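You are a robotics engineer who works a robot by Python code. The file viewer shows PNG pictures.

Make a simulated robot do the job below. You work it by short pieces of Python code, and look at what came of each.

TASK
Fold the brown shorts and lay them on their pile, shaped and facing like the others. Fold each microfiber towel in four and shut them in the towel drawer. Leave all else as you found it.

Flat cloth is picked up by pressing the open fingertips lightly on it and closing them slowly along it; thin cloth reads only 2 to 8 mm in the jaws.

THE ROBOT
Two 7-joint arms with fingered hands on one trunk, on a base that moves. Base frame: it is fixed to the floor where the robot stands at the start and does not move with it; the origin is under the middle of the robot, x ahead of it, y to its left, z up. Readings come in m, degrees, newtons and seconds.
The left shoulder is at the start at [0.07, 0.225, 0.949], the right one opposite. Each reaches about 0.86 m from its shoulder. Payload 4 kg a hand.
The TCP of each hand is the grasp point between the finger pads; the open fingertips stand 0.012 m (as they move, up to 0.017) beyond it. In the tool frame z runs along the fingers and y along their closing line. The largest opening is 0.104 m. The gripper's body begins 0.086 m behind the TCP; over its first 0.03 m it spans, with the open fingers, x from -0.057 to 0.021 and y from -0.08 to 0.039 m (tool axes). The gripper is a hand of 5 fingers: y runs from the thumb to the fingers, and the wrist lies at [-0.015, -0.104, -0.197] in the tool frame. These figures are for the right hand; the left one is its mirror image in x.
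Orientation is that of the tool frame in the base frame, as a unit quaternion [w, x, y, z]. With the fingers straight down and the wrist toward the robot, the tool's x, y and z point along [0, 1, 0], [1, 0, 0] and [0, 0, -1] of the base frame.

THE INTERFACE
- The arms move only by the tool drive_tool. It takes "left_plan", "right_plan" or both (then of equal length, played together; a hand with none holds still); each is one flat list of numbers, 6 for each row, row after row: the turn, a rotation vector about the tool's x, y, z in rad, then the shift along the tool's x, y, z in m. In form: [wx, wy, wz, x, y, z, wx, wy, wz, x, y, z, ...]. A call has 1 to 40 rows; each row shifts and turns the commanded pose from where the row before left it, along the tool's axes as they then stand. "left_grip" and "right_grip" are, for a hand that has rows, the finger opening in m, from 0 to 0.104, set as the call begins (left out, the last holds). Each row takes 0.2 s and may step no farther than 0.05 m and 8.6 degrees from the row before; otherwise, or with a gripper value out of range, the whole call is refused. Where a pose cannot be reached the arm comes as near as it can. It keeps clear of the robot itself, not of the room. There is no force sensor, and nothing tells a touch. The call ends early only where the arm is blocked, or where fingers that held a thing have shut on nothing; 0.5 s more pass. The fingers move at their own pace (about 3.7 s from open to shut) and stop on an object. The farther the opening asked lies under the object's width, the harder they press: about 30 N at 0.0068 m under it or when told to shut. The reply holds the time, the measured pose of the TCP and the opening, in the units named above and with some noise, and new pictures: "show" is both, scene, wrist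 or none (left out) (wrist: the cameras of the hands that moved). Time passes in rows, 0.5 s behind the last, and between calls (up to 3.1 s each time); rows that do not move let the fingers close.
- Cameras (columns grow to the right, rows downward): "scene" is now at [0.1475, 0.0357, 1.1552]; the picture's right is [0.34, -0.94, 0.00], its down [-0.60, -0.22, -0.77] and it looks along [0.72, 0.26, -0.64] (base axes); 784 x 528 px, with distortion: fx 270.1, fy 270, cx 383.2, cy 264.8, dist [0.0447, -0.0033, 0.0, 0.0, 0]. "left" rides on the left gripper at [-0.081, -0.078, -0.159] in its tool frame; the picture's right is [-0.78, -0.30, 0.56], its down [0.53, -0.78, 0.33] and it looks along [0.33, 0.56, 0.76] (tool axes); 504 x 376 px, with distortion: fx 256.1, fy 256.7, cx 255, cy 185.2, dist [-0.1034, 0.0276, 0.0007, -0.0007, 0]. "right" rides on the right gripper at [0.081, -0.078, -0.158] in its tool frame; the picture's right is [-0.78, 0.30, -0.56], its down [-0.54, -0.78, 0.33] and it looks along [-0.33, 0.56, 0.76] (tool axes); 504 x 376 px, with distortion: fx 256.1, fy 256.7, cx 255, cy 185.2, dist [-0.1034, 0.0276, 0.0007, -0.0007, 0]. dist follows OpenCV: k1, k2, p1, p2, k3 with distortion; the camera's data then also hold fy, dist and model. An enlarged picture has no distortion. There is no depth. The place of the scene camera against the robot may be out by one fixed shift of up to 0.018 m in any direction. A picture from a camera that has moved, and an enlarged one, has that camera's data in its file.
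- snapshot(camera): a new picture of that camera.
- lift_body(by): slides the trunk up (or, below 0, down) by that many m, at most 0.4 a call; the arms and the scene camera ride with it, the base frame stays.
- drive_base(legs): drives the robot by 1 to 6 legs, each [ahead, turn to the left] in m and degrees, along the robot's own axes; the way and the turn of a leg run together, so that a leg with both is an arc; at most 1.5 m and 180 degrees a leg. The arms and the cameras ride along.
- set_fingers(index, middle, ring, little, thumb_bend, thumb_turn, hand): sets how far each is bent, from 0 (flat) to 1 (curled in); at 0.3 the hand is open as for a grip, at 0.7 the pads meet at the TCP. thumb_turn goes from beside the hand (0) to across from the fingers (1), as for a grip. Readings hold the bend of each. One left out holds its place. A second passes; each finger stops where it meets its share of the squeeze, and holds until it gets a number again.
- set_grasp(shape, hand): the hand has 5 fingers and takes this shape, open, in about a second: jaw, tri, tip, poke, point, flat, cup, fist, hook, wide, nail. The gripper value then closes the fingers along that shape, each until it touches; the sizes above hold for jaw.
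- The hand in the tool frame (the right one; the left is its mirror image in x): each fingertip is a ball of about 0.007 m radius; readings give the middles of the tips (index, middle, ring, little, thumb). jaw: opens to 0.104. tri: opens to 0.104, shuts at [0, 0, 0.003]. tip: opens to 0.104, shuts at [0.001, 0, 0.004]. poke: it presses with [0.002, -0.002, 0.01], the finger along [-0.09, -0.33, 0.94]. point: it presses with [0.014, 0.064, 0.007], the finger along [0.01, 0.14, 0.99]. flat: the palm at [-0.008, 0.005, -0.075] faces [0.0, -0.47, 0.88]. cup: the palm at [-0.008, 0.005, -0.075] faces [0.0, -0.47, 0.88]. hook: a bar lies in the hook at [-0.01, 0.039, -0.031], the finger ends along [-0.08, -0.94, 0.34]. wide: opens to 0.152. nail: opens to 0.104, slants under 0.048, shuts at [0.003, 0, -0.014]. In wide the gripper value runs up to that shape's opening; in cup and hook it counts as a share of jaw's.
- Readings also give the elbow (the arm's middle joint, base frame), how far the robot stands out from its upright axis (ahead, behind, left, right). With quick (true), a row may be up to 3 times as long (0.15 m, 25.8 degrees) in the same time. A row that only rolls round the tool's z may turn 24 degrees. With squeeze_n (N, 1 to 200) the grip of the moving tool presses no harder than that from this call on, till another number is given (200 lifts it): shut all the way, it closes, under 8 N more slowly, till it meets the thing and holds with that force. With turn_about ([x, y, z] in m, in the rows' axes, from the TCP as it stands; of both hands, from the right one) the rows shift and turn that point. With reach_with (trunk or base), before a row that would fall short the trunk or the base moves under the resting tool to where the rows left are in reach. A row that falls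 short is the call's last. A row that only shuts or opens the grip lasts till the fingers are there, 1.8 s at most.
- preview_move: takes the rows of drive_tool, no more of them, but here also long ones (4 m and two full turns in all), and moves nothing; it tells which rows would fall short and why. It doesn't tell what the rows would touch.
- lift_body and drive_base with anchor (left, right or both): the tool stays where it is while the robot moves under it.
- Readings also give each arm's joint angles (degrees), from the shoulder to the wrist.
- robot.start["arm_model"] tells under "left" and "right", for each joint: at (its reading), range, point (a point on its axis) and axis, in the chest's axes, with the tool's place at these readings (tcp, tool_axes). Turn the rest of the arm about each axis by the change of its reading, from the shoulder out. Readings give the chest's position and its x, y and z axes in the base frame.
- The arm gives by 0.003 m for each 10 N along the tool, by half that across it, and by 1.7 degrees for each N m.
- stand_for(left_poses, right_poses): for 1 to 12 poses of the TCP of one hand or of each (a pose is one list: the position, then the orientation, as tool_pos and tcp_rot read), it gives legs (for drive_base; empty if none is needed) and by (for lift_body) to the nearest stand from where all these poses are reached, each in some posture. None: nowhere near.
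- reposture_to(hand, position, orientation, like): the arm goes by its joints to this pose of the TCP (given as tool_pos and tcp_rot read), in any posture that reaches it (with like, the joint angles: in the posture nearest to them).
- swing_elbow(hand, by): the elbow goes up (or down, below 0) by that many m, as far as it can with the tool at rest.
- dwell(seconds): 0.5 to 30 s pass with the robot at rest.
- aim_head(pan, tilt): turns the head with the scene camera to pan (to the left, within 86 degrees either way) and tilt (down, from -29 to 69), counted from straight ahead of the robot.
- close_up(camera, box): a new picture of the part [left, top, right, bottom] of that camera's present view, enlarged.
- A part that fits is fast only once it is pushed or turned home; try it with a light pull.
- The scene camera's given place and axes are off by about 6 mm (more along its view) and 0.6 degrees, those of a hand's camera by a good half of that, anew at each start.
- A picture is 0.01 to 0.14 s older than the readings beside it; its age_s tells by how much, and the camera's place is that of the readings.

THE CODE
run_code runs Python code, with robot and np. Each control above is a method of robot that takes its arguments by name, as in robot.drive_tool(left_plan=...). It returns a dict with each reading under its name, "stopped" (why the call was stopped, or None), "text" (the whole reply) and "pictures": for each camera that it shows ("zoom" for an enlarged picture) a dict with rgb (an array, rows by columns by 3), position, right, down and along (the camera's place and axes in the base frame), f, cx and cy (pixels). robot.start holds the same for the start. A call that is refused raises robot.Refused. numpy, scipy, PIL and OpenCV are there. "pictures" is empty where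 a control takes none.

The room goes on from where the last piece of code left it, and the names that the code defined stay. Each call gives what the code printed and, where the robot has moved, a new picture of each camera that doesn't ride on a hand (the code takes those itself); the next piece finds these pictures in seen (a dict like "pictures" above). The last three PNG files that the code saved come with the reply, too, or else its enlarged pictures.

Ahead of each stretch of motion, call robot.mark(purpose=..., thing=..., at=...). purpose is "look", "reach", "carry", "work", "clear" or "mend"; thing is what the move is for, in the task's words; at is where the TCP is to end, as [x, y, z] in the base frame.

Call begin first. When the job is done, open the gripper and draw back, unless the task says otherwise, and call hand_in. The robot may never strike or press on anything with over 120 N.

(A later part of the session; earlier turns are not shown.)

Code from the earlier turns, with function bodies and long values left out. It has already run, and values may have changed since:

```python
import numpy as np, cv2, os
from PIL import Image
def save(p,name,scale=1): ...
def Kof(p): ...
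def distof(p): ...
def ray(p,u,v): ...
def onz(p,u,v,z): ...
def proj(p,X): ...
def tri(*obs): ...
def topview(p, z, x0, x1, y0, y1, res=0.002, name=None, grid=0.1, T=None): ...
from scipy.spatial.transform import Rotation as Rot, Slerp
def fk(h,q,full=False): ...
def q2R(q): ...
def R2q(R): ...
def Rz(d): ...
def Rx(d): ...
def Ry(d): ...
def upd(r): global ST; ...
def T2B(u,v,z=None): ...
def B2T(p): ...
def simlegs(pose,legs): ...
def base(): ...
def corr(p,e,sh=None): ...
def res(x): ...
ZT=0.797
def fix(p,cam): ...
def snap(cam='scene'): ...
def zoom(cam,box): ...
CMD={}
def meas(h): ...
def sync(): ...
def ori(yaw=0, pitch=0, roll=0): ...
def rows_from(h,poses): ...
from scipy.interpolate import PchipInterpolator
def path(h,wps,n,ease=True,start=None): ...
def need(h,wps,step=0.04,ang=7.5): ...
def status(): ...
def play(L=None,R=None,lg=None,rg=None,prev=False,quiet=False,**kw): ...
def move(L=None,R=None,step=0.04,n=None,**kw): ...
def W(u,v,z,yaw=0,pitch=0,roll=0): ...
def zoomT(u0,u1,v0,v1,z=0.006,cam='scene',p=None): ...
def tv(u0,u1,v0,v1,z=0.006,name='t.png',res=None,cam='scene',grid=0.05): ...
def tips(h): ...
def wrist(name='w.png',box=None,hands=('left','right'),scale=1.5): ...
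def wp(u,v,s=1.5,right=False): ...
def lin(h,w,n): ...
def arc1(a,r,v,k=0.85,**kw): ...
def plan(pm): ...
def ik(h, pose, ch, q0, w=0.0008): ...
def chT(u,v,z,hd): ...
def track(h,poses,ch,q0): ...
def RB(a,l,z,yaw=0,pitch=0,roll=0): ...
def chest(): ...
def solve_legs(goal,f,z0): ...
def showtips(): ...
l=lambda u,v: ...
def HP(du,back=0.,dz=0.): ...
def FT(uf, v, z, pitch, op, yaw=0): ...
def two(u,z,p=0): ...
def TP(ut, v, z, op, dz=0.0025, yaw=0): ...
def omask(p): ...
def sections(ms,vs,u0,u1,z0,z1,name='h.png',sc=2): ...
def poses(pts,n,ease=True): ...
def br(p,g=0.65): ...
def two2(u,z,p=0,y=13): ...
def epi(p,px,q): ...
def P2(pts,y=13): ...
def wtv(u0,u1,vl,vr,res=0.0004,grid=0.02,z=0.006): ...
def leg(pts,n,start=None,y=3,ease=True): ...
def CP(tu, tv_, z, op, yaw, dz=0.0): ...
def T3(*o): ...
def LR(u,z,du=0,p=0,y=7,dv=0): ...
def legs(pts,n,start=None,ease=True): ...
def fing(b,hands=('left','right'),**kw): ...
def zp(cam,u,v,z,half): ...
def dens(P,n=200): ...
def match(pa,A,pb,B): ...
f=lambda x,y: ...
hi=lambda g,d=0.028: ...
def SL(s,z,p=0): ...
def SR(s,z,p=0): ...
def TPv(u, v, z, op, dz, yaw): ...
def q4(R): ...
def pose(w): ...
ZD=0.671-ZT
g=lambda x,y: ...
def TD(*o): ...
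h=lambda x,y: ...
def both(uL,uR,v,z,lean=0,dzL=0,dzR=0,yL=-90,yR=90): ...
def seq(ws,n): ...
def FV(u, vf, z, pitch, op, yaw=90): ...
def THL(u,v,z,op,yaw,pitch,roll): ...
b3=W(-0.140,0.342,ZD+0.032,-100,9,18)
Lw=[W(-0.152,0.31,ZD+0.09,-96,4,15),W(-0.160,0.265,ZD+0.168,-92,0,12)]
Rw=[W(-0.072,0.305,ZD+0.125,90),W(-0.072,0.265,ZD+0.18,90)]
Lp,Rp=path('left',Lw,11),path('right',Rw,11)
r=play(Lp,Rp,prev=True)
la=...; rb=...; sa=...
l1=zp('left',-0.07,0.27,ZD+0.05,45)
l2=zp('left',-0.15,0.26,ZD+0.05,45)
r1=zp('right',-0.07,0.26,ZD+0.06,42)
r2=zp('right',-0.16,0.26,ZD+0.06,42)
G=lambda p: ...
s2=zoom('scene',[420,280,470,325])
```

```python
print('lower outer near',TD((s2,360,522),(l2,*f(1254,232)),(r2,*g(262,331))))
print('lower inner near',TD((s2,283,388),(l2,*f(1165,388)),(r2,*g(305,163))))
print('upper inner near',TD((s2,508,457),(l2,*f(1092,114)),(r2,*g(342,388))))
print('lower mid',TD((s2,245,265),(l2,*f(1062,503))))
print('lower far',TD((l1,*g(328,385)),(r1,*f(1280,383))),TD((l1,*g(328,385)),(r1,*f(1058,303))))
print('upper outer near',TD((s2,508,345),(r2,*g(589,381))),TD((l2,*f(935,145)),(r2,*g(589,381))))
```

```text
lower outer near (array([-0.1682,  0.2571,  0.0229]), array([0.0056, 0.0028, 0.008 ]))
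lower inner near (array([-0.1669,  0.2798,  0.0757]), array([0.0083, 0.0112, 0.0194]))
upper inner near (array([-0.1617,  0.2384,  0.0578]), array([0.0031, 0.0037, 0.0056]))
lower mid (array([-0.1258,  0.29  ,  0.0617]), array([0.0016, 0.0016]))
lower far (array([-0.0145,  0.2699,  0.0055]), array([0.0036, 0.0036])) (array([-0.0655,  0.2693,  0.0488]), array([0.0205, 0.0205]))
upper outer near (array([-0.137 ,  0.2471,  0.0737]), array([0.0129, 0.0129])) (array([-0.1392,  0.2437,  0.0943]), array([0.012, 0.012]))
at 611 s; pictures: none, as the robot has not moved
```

```python
S_={'lo':(360,522),'li':(283,388),'ui':(508,457),'uo':(508,345)}
L_={'lo':f(1254,232),'li':f(1165,388),'ui':f(1092,114),'uo':f(935,145)}
R_={'a':g(262,331),'b':g(305,163),'c':g(342,388),'d':g(589,381)}
for k in S_: print(k,'scene+left',TD((s2,*S_[k]),(l2,*L_[k])))
for k in L_:
    for j in R_:
        X,e=TD((l2,*L_[k]),(r2,*R_[j]));X2,e2=TD((s2,*S_[k]),(r2,*R_[j]))
        if min(e[0],e2[0])<0.003: print(k,j,X,e[0],X2,e2[0])
for nm,pt in {'A':(1280,383),'B':(1058,303),'C':(953,165)}.items():
    for n2,pl_ in {'far':(328,385),'mid':(590,262)}.items(): print(nm,n2,TD((l1,*g(*pl_)),(r1,*f(*pt))))
```

```text
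lo scene+left (array([-0.1758,  0.2669,  0.0494]), array([0.0008, 0.0008]))
li scene+left (array([-0.1473,  0.2807,  0.0496]), array([0.0009, 0.0009]))
ui scene+left (array([-0.1709,  0.2424,  0.0734]), array([0.0011, 0.0011]))
uo scene+left (array([-0.1688,  0.253 ,  0.1213]), array([0.0028, 0.0028]))
lo b [-0.1801  0.2696  0.0613] 0.001 [-0.1811  0.2694  0.06  ] 0.0
lo c [-0.158   0.2518  0.0033] 0.0004 [-0.1561  0.2549 -0.0027] 0.0023
li d [-0.1225  0.2706  0.0056] 0.0034 [-0.1211  0.2728 -0.0031] 0.0029
ui a [-0.17    0.2415  0.0729] 0.0006 [-0.1706  0.2418  0.07  ] 0.0001
ui b [-0.1792  0.256   0.1009] 0.0025 [-0.1807  0.2534  0.1016] 0.0053
uo b [-0.1716  0.253   0.1257] 0.0042 [-0.174   0.2522  0.1233] 0.0015
A far (array([-0.0145,  0.2699,  0.0055]), array([0.0036, 0.0036]))
A mid (array([-0.0219,  0.27  , -0.0581]), array([0.0297, 0.0297]))
B far (array([-0.0655,  0.2693,  0.0488]), array([0.0205, 0.0205]))
B mid (array([-0.0603,  0.2697, -0.0406]), array([0.0046, 0.0046]))
C far (array([-0.0976,  0.2758,  0.0842]), array([0.0236, 0.0236]))
C mid (array([-0.0978,  0.2778,  0.0109]), array([0.0033, 0.0033]))
at 611 s; pictures: none, as the robot has not moved
```

```python
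def BB(v,z,lean=0,dv=0,dz=0.024): return W(-0.157,v,ZD+z,-92,lean,13),W(-0.075,v+dv,ZD+z+dz,90,-lean)
wa=[BB(0.235,0.155,dz=0.02),BB(0.208,0.137)]
wb=[BB(0.214,0.122),BB(0.238,0.107),BB(0.264,0.096,2),BB(0.296,0.065,8,0.003,0.022),BB(0.328,0.034,15,0.024,0.002)]
La=path('left',[w[0] for w in wa],6);Ra=path('right',[w[1] for w in wa],6)
def path2(ws,n,start):
    # both hands on one clock
    P=np.array([start[0][0]]+[w[0][0] for w in ws]);Q=np.array([start[1][0]]+[w[1][0] for w in ws])
    s=np.r_[0,np.cumsum(np.maximum(np.linalg.norm(np.diff(P,axis=0),axis=1),np.linalg.norm(np.diff(Q,axis=0),axis=1)))];s/=s[-1]
    t=np.arange(1,n+1)/n;t=np.clip(t-0.5*np.sin(2*np.pi*t)/(2*np.pi),0,1);out=[]
    for k,PP in enumerate((P,Q)):
        fi=PchipInterpolator(s,PP);sl=Slerp(s,Rot.from_matrix([start[k][1]]+[w[k][1] for w in ws]))
        out.append([(fi(a),sl(a).as_matrix()) for a in t])
    return out
La,Ra=path2(wa,6,(CMD['left'],CMD['right']));Lb,Rb=path2(wb,18,(La[-1],Ra[-1]))
print(np.round([np.linalg.norm(a[0]-b[0]) for a,b in zip(La+Lb,Ra+Rb)],3))
r=play(La+Lb,Ra+Rb,prev=True)
if 'every row is in reach' in r['text']:
    robot.mark(purpose='carry',thing='yellow microfiber towel',at=[float(x) for x in Rb[-1][0]])
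    play(La+Lb,Ra+Rb)
    sa=zoom('scene',[360,250,480,345]);Image.fromarray(sa['rgb']).resize((1176,792),Image.LANCZOS).save('s.png')
    la=zp('left',-0.13,0.30,ZD+0.01,100);rb=zp('right',-0.10,0.29,ZD+0.01,100)
    Image.fromarray(np.hstack([la['rgb'],rb['rgb']])).resize((1512,564),Image.LANCZOS).save('w.png')
```

```text
[0.087 0.086 0.084 0.084 0.085 0.085 0.085 0.085 0.085 0.085 0.085 0.085
 0.085 0.085 0.085 0.085 0.085 0.084 0.084 0.084 0.084 0.085 0.085 0.085]
every row is in reach
left fingertips at the last pose, as now bent (base frame): [[0.453, 0.249, 0.701], [0.471, 0.255, 0.703], [0.485, 0.261, 0.711], [0.496, 0.264, 0.727], [0.458, 0.263, 0.7]]
right fingertips at the last pose, as now bent (base frame): [[0.527, 0.295, 0.701], [0.544, 0.298, 0.701], [0.561, 0.297, 0.707], [0.576, 0.304, 0.718], [0.536, 0.284, 0.705]]
left T [-0.1566  0.3285  0.7049] err [ 0.0004  0.0005 -0.0001] ang 0.2 open 0.0 bend [0.67, 0.71, 0.71, 0.72, 0.7, 1.0] q [51.6, 28.2, -94.3, 100.5, 57.3, -22.4, -22.5] elb [-0.2669  0.7662  0.955 ]
right T [-0.0755  0.3527  0.707 ] err [-0.0005  0.0007 -0.    ] ang 0.2 open 0.0 bend [0.68, 0.7, 0.72, 0.72, 0.7, 1.0] q [65.5, 28.3, -94.2, 87.8, 79.1, -54.3, -29.0] elb [-0.1996  0.0412  1.017 ]
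t 616.1 stopped None base [-0.5559  0.3911  1.1432] hdg 2.2
at 616 s; pictures: scene, s.png, w.png
```

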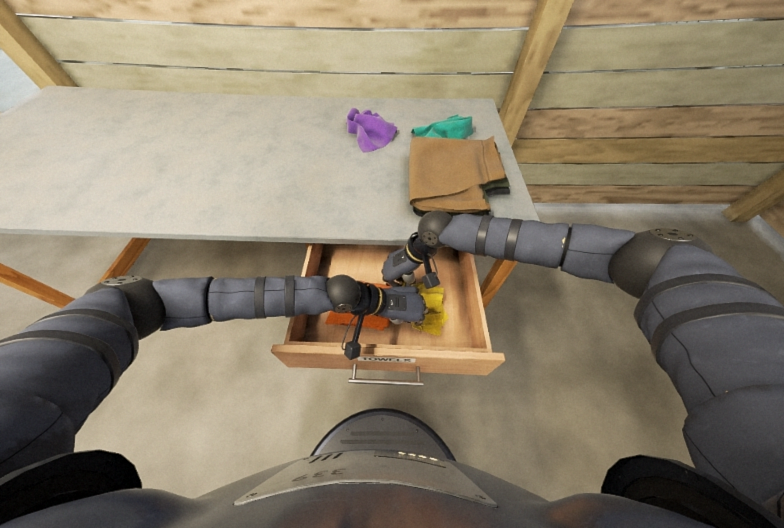

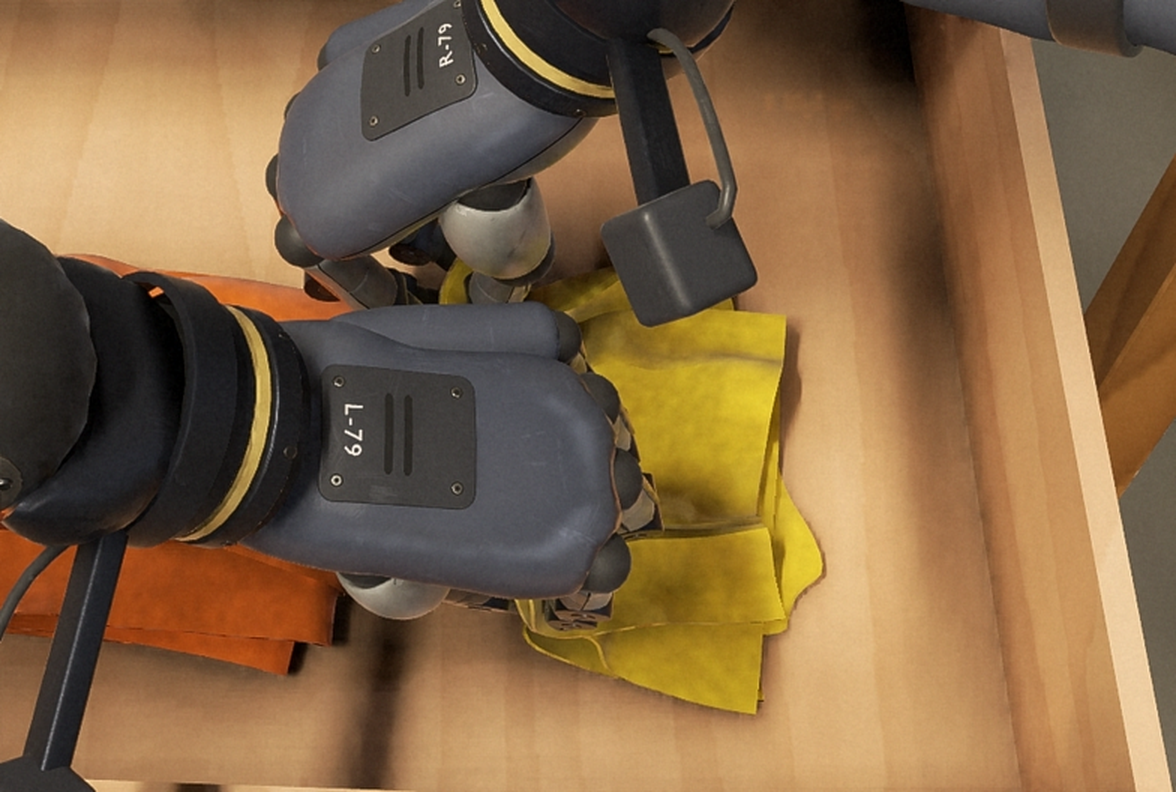

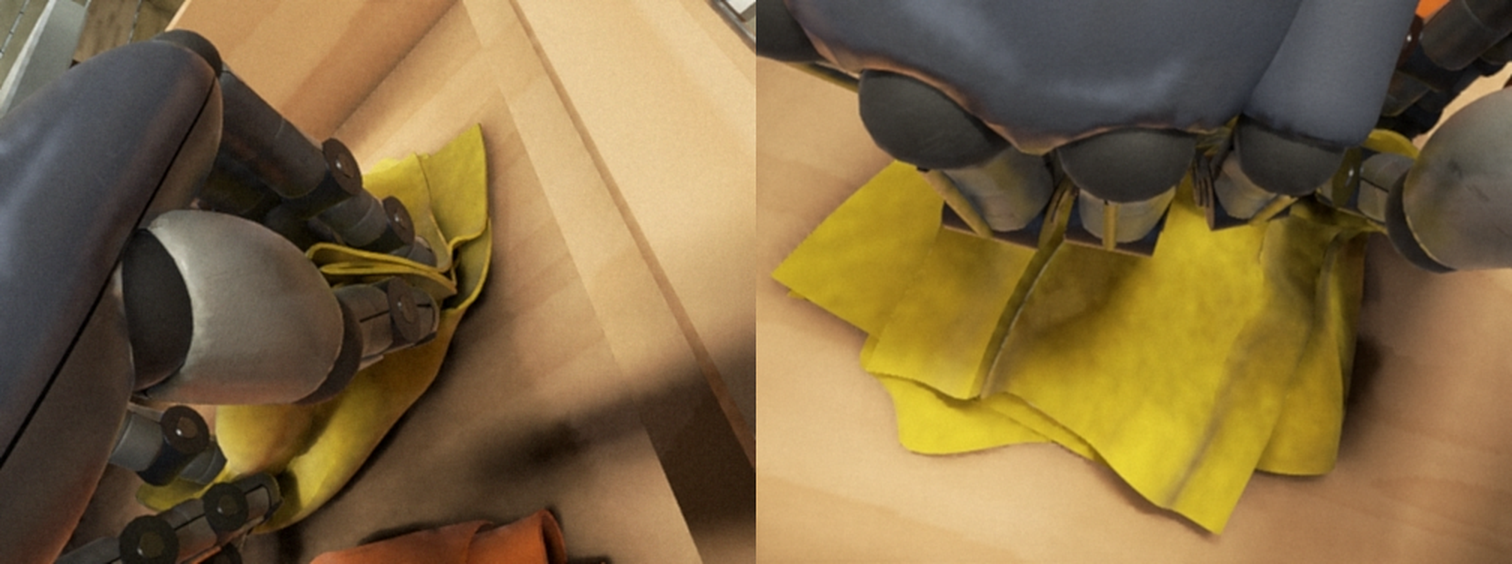

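```python
r1=zp('right',-0.05,0.27,ZD+0.005,50);r2=zp('right',-0.14,0.26,ZD+0.005,50)
Image.fromarray(np.hstack([G(r2),G(r1)])).resize((1512,564),Image.LANCZOS).save('w.png')
tv(-0.22,0.0,0.2,0.42,z=ZD+0.004,grid=0.02,cam='right')
l1=zp('left',-0.10,0.35,ZD+0.01,70);Image.fromarray(G(l1)).resize((1008,752),Image.LANCZOS).save('s.png')
```

```text
at 616 s; pictures: w.png, t.png, s.png
```

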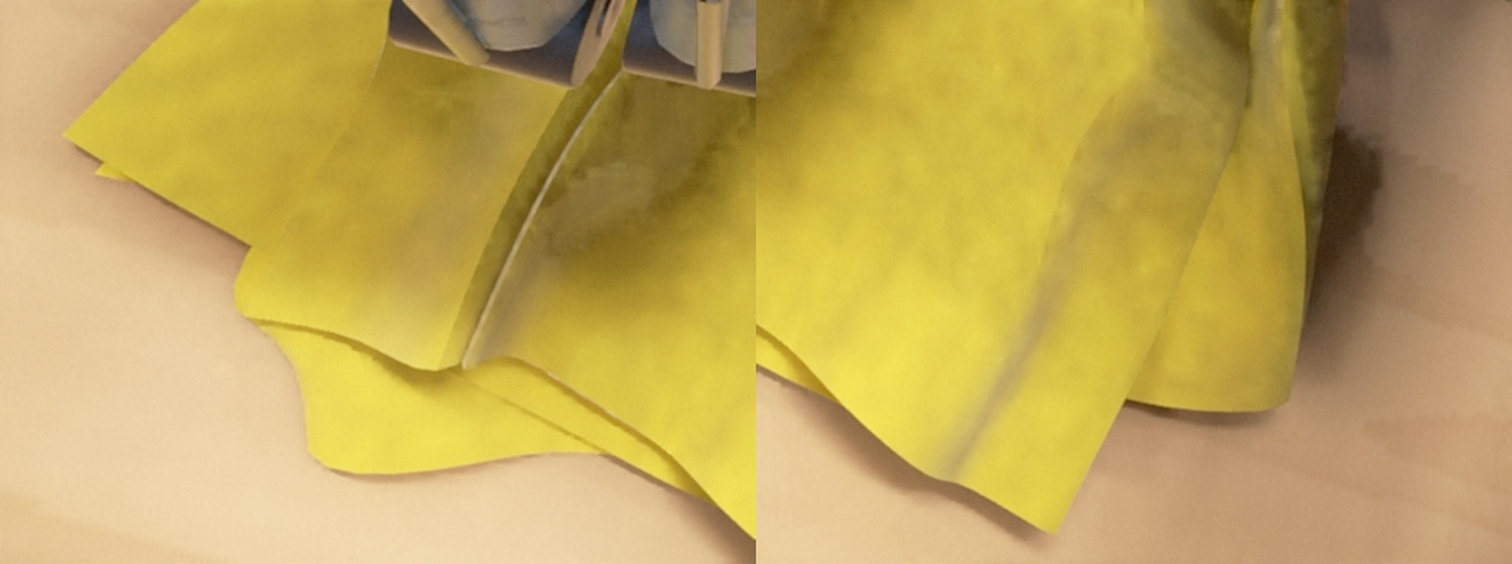

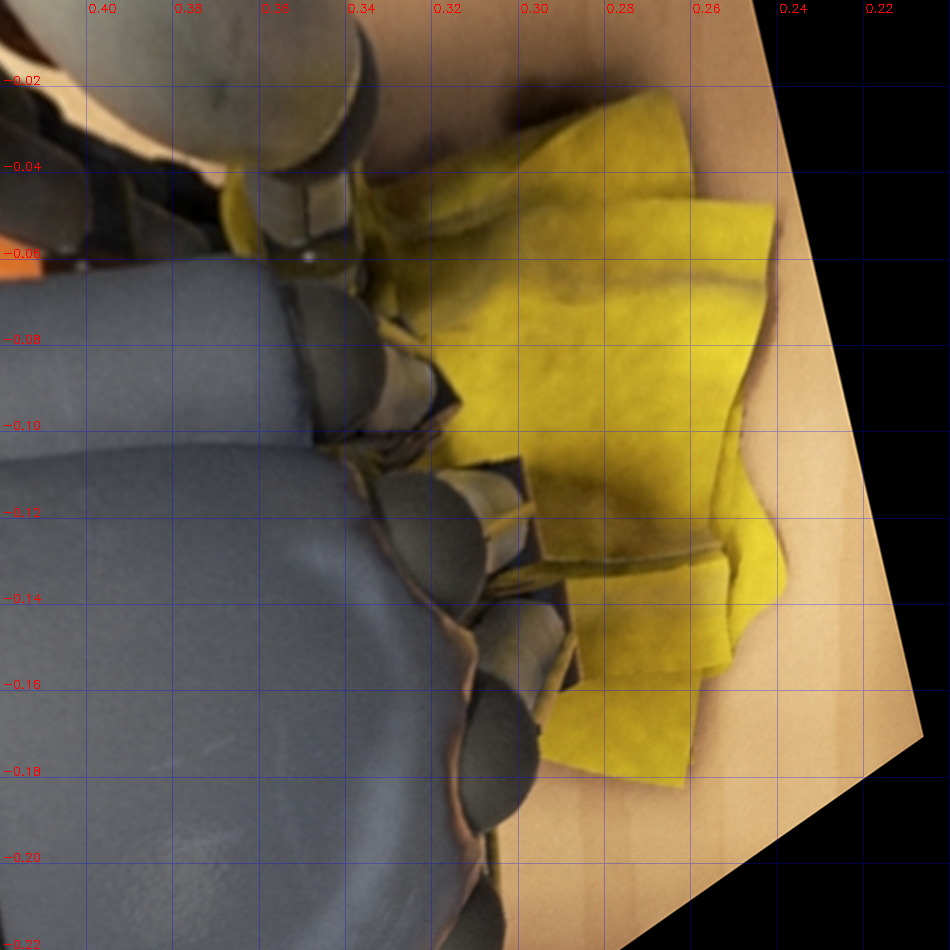

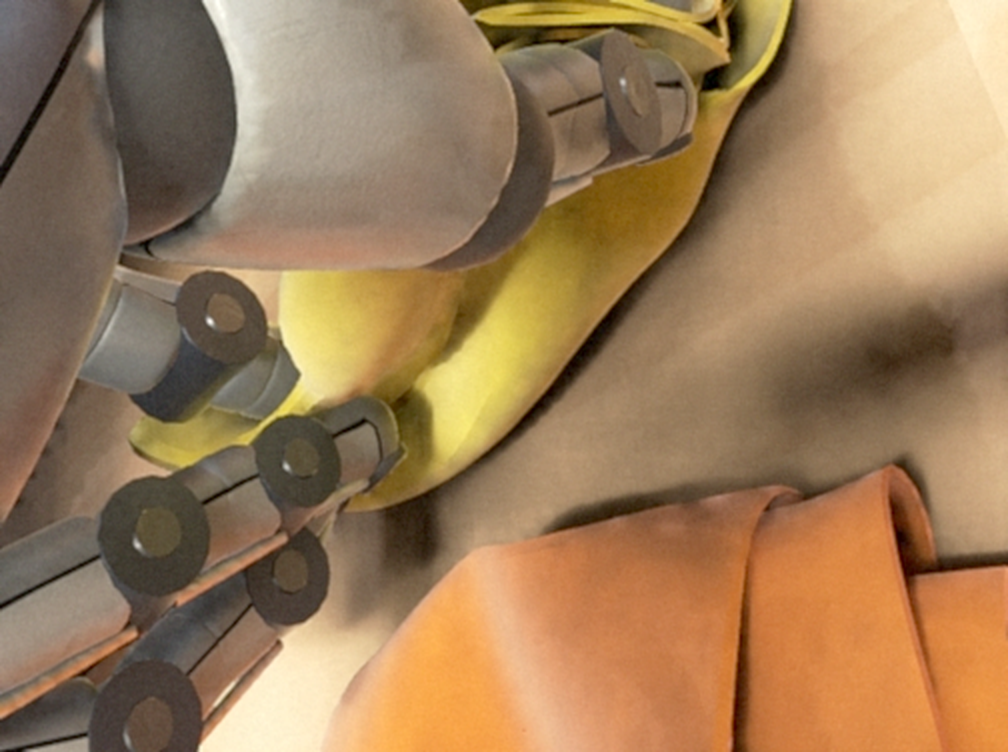

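```python
s0=(CMD['left'],CMD['right'])
w0=(W(-0.157,0.338,ZD+0.034,-92,24,13),W(-0.075,0.358,ZD+0.036,90,-24))
L0,R0=lin('left',w0[0],3),lin('right',w0[1],3)
r=play(L0,R0,prev=True)
if 'every row is in reach' in r['text']:
    play(L0,R0,quiet=True)
    w1=(W(-0.158,0.352,ZD+0.046,-92,22,13),W(-0.075,0.366,ZD+0.050,90,-22))
    L1,R1=lin('left',w1[0],4),lin('right',w1[1],4)
    ws=[(W(-0.165,0.366,ZD+0.095,-92,14,13),W(-0.073,0.372,ZD+0.10,90,-14)),(W(-0.175,0.44,ZD+0.17,-88,4,8),W(-0.08,0.31,ZD+0.18,85,-3)),(W(-0.17,0.56,ZD+0.23,-75,0,0),W(-0.13,0.24,ZD+0.225,65,0))]
    L2,R2=path2(ws,13,w1)
    r=play(L1+L2,R1+R2,prev=True)
    if 'every row is in reach' in r['text']:
        robot.mark(purpose='clear',thing='yellow microfiber towel',at=[float(x) for x in R2[-1][0]])
        play(L1+L2,R1+R2,lg=0.036,rg=0.034)
        tv(-0.26,0.04,0.16,0.62,z=ZD+0.005,grid=0.02)
        lb=zp('left',-0.11,0.40,ZD+0.01,85);rb=zp('right',-0.11,0.36,ZD+0.01,95)
        Image.fromarray(np.hstack([lb['rgb'],rb['rgb']])).resize((1512,564),Image.LANCZOS).save('w.png')
```

```text
every row is in reach
left fingertips at the last pose, as now bent (base frame): [[0.451, 0.258, 0.702], [0.469, 0.265, 0.705], [0.483, 0.271, 0.711], [0.494, 0.278, 0.726], [0.457, 0.273, 0.699]]
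right fingertips at the last pose, as now bent (base frame): [[0.526, 0.3, 0.7], [0.543, 0.304, 0.7], [0.56, 0.303, 0.707], [0.575, 0.312, 0.717], [0.535, 0.29, 0.707]]
every row is in reach
left fingertips at the last pose, as now bent (base frame): [[0.408, 0.477, 0.897], [0.424, 0.487, 0.897], [0.438, 0.495, 0.901], [0.452, 0.5, 0.913], [0.409, 0.492, 0.898]]
right fingertips at the last pose, as now bent (base frame): [[0.491, 0.181, 0.891], [0.507, 0.177, 0.891], [0.522, 0.166, 0.896], [0.538, 0.163, 0.908], [0.494, 0.166, 0.892]]
left T [-0.1698  0.5608  0.902 ] err [0.0002 0.0008 0.001 ] ang 0.3 open 0.0353 bend [0.56, 0.56, 0.56, 0.56, 0.57, 1.0] q [75.5, 66.6, -82.4, 127.5, 94.4, -53.8, -21.0] elb [-0.362   0.9193  1.108 ]
right T [-0.1307  0.2405  0.8958] err [-0.0007  0.0005 -0.0002] ang 0.3 open 0.036 bend [0.57, 0.57, 0.57, 0.57, 0.57, 1.0] q [73.2, 67.6, -81.1, 127.0, 83.9, -51.7, -4.9] elb [-0.3272 -0.1223  1.104 ]
t 621.2 stopped None base [-0.5558  0.3911  1.143 ] hdg 2.2
at 621 s; pictures: scene, t.png, w.png
```

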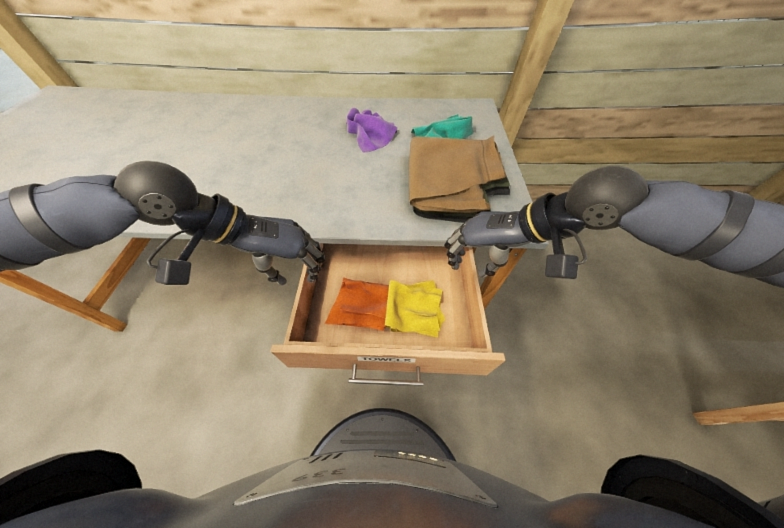

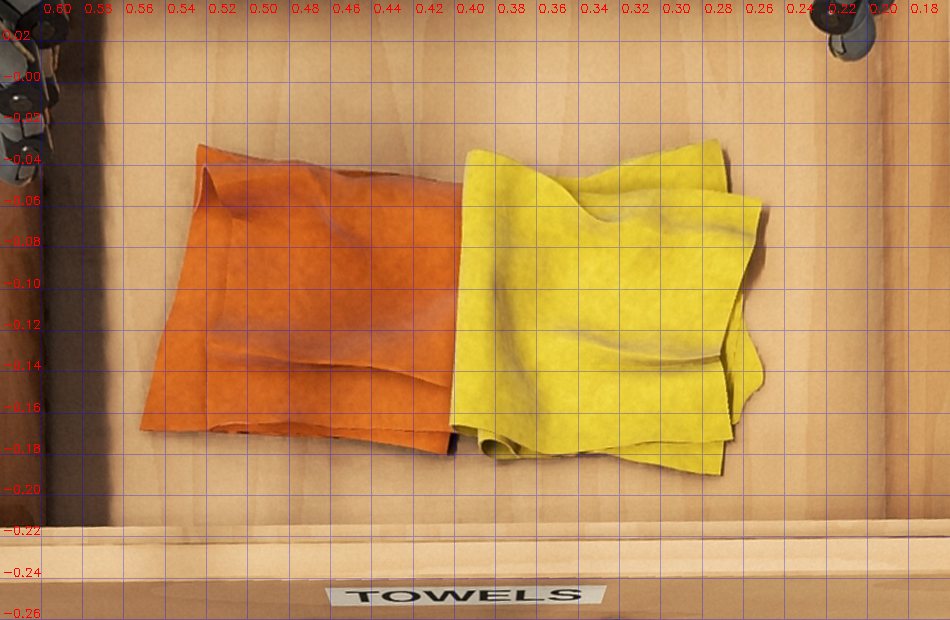

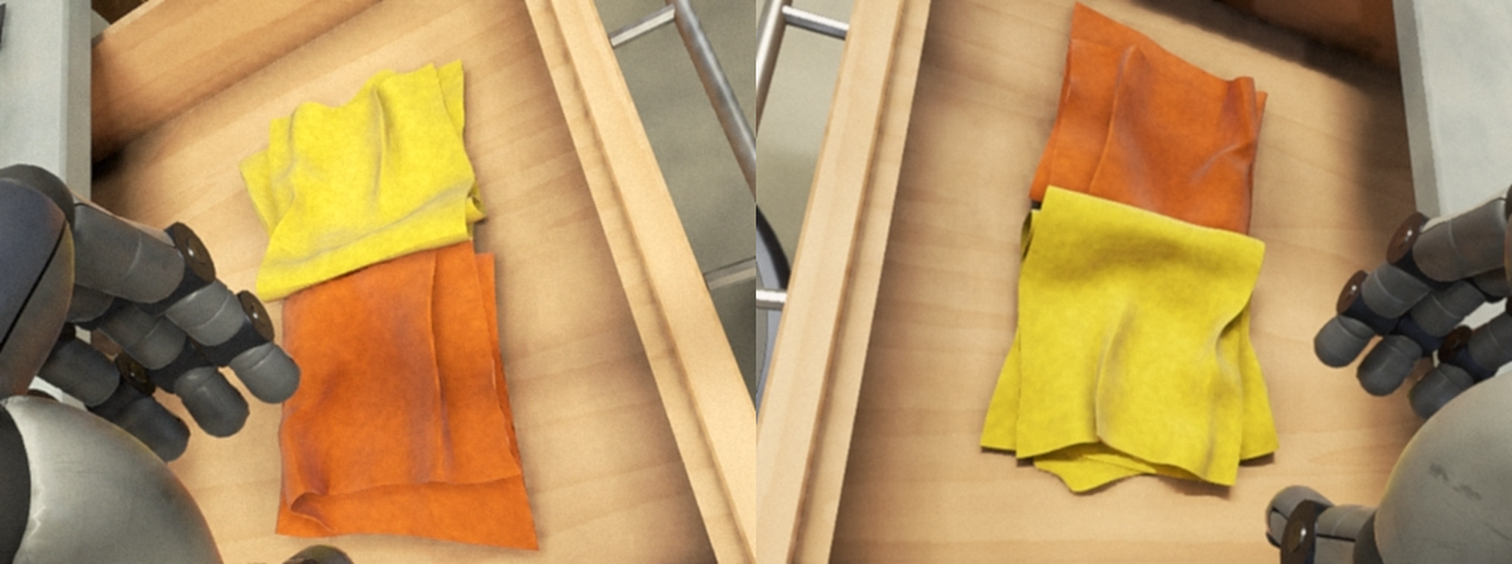

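```python
p=zoom('scene',[318,268,452,342]);Image.fromarray(p['rgb']).resize((1568,1056),Image.LANCZOS).save('s.png')
print('yellow far fold corner',TD((lb,*g(258,298)),(rb,*f(1265,240))))
print('yellow near fold corner',TD((lb,*g(468,241)),(rb,*f(1047,187))))
print('yellow top far end',TD((lb,*g(271,121)),(rb,*f(1230,486))))
print('yellow low far end',TD((lb,*g(240,160)),(rb,*f(1278,449))))
print('yellow near end',TD((lb,*g(461,60)),(rb,*f(980,446))))
print('orange near end',TD((lb,*g(538,549)),(rb,*f(1077,3))))
print('orange loop',TD((lb,*g(293,497)),(rb,*f(1250,78))))
print('orange far end',TD((lb,*g(276,534)),(rb,*f(1266,93))))
print('orange pleat',TD((lb,*g(440,482)),(rb,*f(1130,47))))
```

```text
yellow far fold corner (array([-0.0477,  0.3924,  0.0322]), array([0.0003, 0.0003]))
yellow near fold corner (array([-0.173 ,  0.4014,  0.0226]), array([0.0005, 0.0005]))
yellow top far end (array([-0.0579,  0.2488,  0.0073]), array([0.0011, 0.0011]))
yellow low far end (array([-0.0299,  0.2696,  0.0098]), array([0.0004, 0.0004]))
yellow near end (array([-0.1872,  0.2674, -0.0007]), array([0.0002, 0.0002]))
orange near end (array([-0.1634,  0.5537, -0.0043]), array([0.0009, 0.0009]))
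orange loop (array([-0.056 ,  0.5116,  0.0304]), array([0.0006, 0.0006]))
orange far end (array([-0.031 ,  0.5228,  0.0085]), array([0.0004, 0.0004]))
orange pleat (array([-0.1312,  0.5177,  0.0145]), array([0.0007, 0.0007]))
at 621 s; pictures: s.png
```

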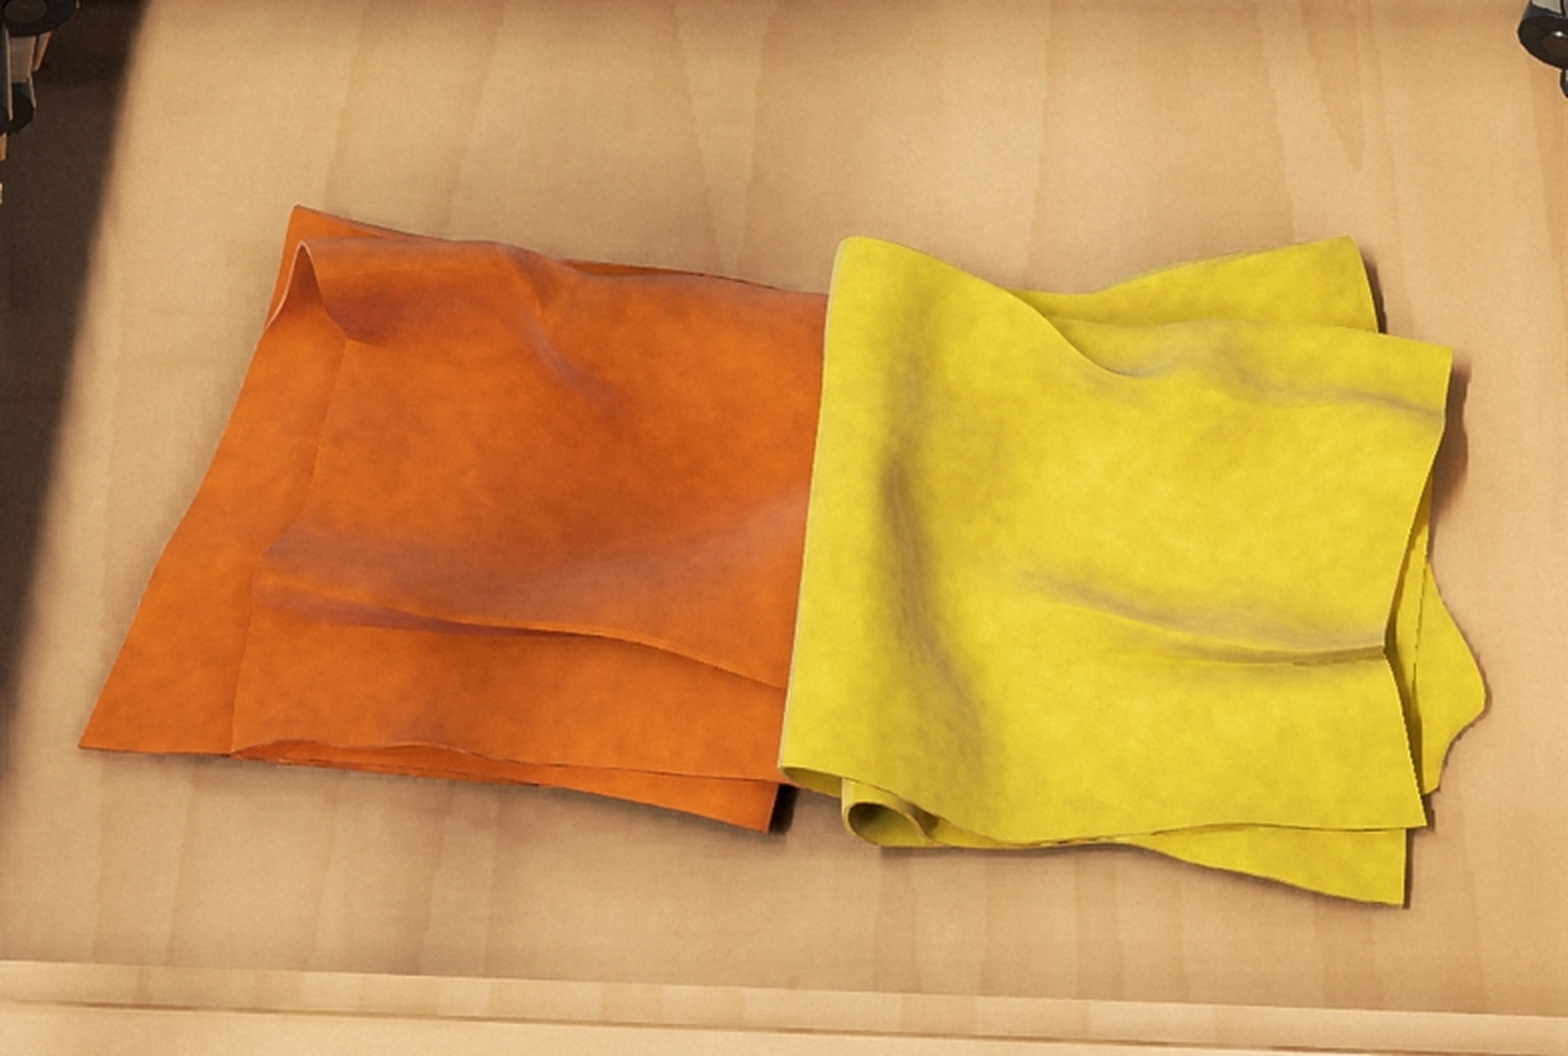

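```python
def FVL(u,vf,z,pitch=-20,op=0.02): return FV(u,vf,z,pitch,op,yaw=-90)
c0=FVL(-0.106,0.497,0.06);c1=FVL(-0.106,0.497,0.0075);c2=FVL(-0.106,0.521,0.0075);c3=FVL(-0.106,0.522,0.05)
L1=path('left',[c0,c1],10);L2=path('left',[c2],5,start=c1)
r=play(L1+L2,prev=True)
if 'every row is in reach' in r['text']:
    robot.mark(purpose='mend',thing='orange microfiber towel',at=[float(x) for x in c2[0]])
    play(L1+L2,lg=0.02)
    print(np.array([B2T(t) for t in tips('left')])-[0,0,ZT+ZD+.007])
    tv(-0.26,0.04,0.16,0.62,z=ZD+0.005,grid=0.02)
    lb=zp('left',-0.11,0.48,ZD+0.01,130);rb=zp('right',-0.11,0.42,ZD+0.01,80)
    Image.fromarray(np.hstack([lb['rgb'],rb['rgb']])).resize((1512,564),Image.LANCZOS).save('w.png')
```

```text
every row is in reach
left fingertips at the last pose, as now bent (base frame): [[0.476, 0.447, 0.683], [0.493, 0.45, 0.683], [0.51, 0.45, 0.687], [0.526, 0.446, 0.697], [0.475, 0.495, 0.702]]
left T [-0.1058  0.5363  0.6953] err [0.0002 0.0005 0.0002] ang 0.1 open 0.0198 bend [0.62, 0.62, 0.62, 0.62, 0.62, 1.0] q [66.2, 36.6, -97.9, 94.0, 78.4, -55.6, -34.3] elb [-0.2506  0.8093  1.029 ]
right T [-0.1306  0.2405  0.8959] err [-0.0006  0.0005 -0.0001] ang 0.3 open 0.036 bend [0.57, 0.57, 0.57, 0.57, 0.57, 1.0] q [73.3, 67.5, -81.1, 127.0, 84.0, -51.7, -5.0] elb [-0.3262 -0.1224  1.104 ]
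t 624.4 stopped None base [-0.5561  0.391   1.1429] hdg 2.2
[[-0.1119  0.5219  0.0071]
 [-0.0951  0.521   0.0081]
 [-0.0785  0.5192  0.0113]
 [-0.063   0.5133  0.0225]
 [-0.1061  0.554   0.0201]]
at 624 s; pictures: scene, t.png, w.png
```

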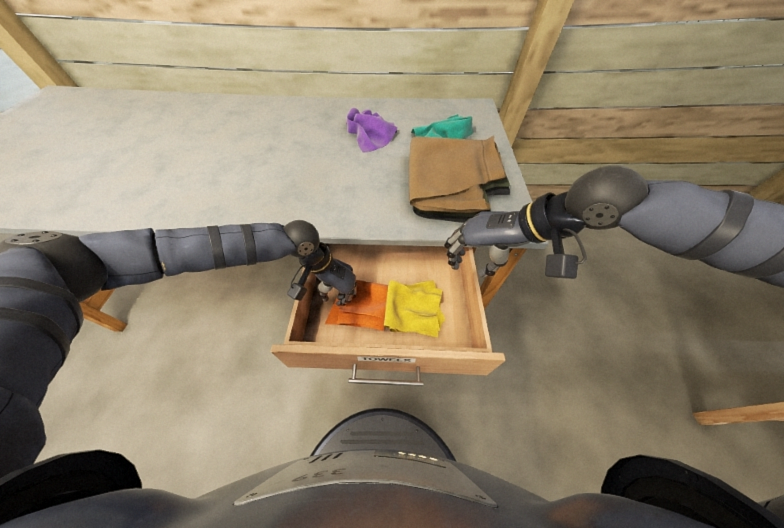

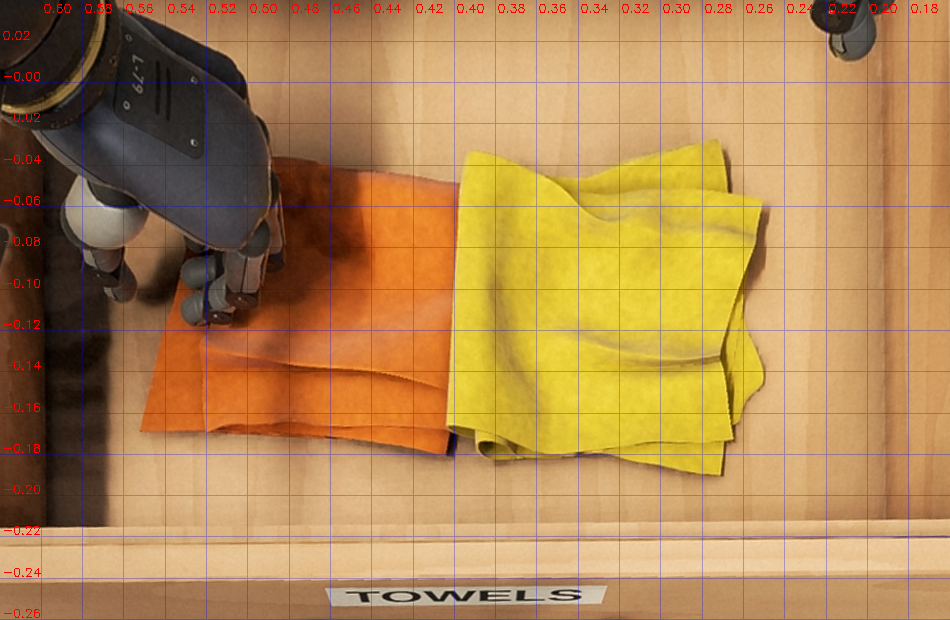

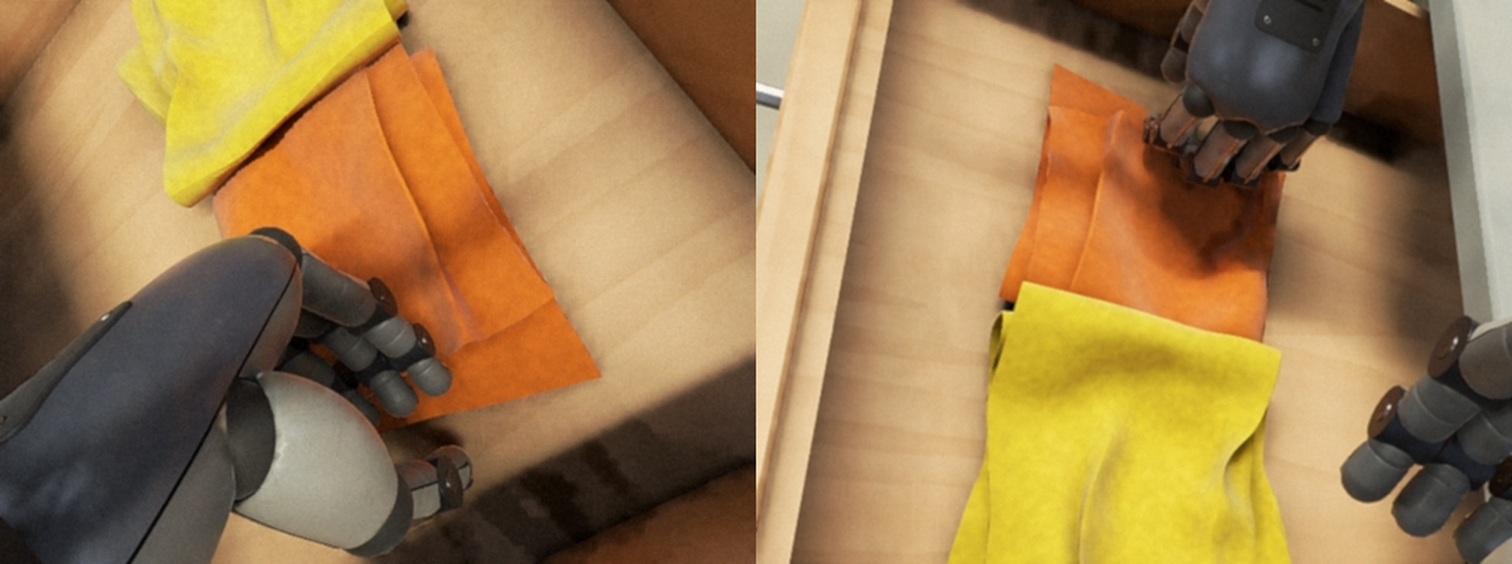

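```python
status()
showtips()
p=snap('scene')
from PIL import Image
Image.fromarray(p['rgb']).resize((1568,1056)).save('s.png')
```

```text
left T [-0.1058  0.5363  0.6953] err [0.0002 0.0005 0.0002] ang 0.1 open 0.0198 bend [0.62, 0.62, 0.62, 0.62, 0.62, 1.0] q [66.2, 36.6, -97.9, 94.0, 78.4, -55.6, -34.3] elb [-0.2506  0.8093  1.029 ]
right T [-0.1306  0.2405  0.8959] err [-0.0006  0.0005 -0.0001] ang 0.3 open 0.036 bend [0.57, 0.57, 0.57, 0.57, 0.57, 1.0] q [73.3, 67.5, -81.1, 127.0, 84.0, -51.7, -5.0] elb [-0.3262 -0.1224  1.104 ]
t 624.4 stopped None base [-0.5561  0.391   1.1429] hdg 2.2
left [[-0.1119  0.5219 -0.1189]
 [-0.0951  0.521  -0.1179]
 [-0.0785  0.5192 -0.1147]
 [-0.1061  0.554  -0.1059]] [[-0.0061, 0.017, 0.0047], [0.0107, 0.0175, 0.0035], [0.0273, 0.0181, -0.0001], [0.0429, 0.0198, -0.0127], [-0.0003, -0.0176, 0.0034]]
right [[-0.1262  0.2659  0.0878]
 [-0.1102  0.2572  0.0884]
 [-0.0944  0.2514  0.0919]
 [-0.1405  0.2172  0.0889]] [[0.0067, 0.0249, 0.004], [-0.0115, 0.0237, 0.0035], [-0.0283, 0.0251, 0.0], [-0.0431, 0.0271, -0.0119], [-0.0007, -0.0253, 0.0031]]
at 624 s; pictures: s.png
```

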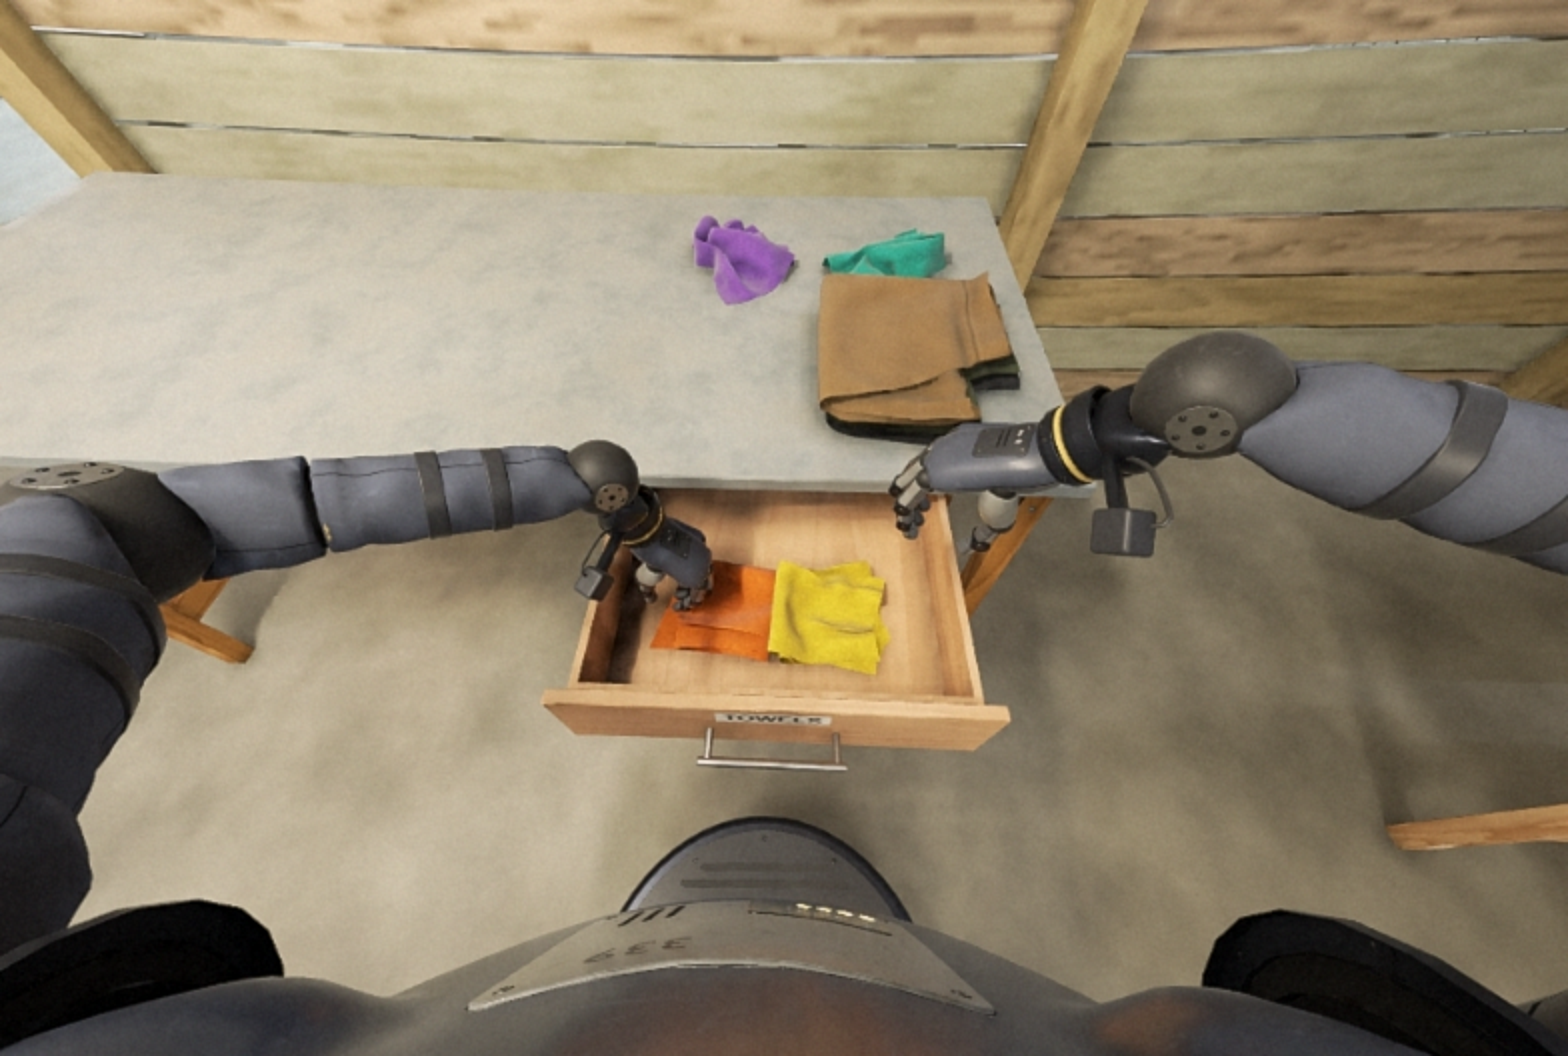

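```python
z1=zoom('scene',[300,260,460,350])
Image.fromarray(z1['rgb']).save('a.png')
p=snap('left');Image.fromarray(p['rgb']).resize((1260,940)).save('b.png')
p=snap('right');Image.fromarray(p['rgb']).resize((1260,940)).save('c.png')
```

```text
at 624 s; pictures: a.png, b.png, c.png
```

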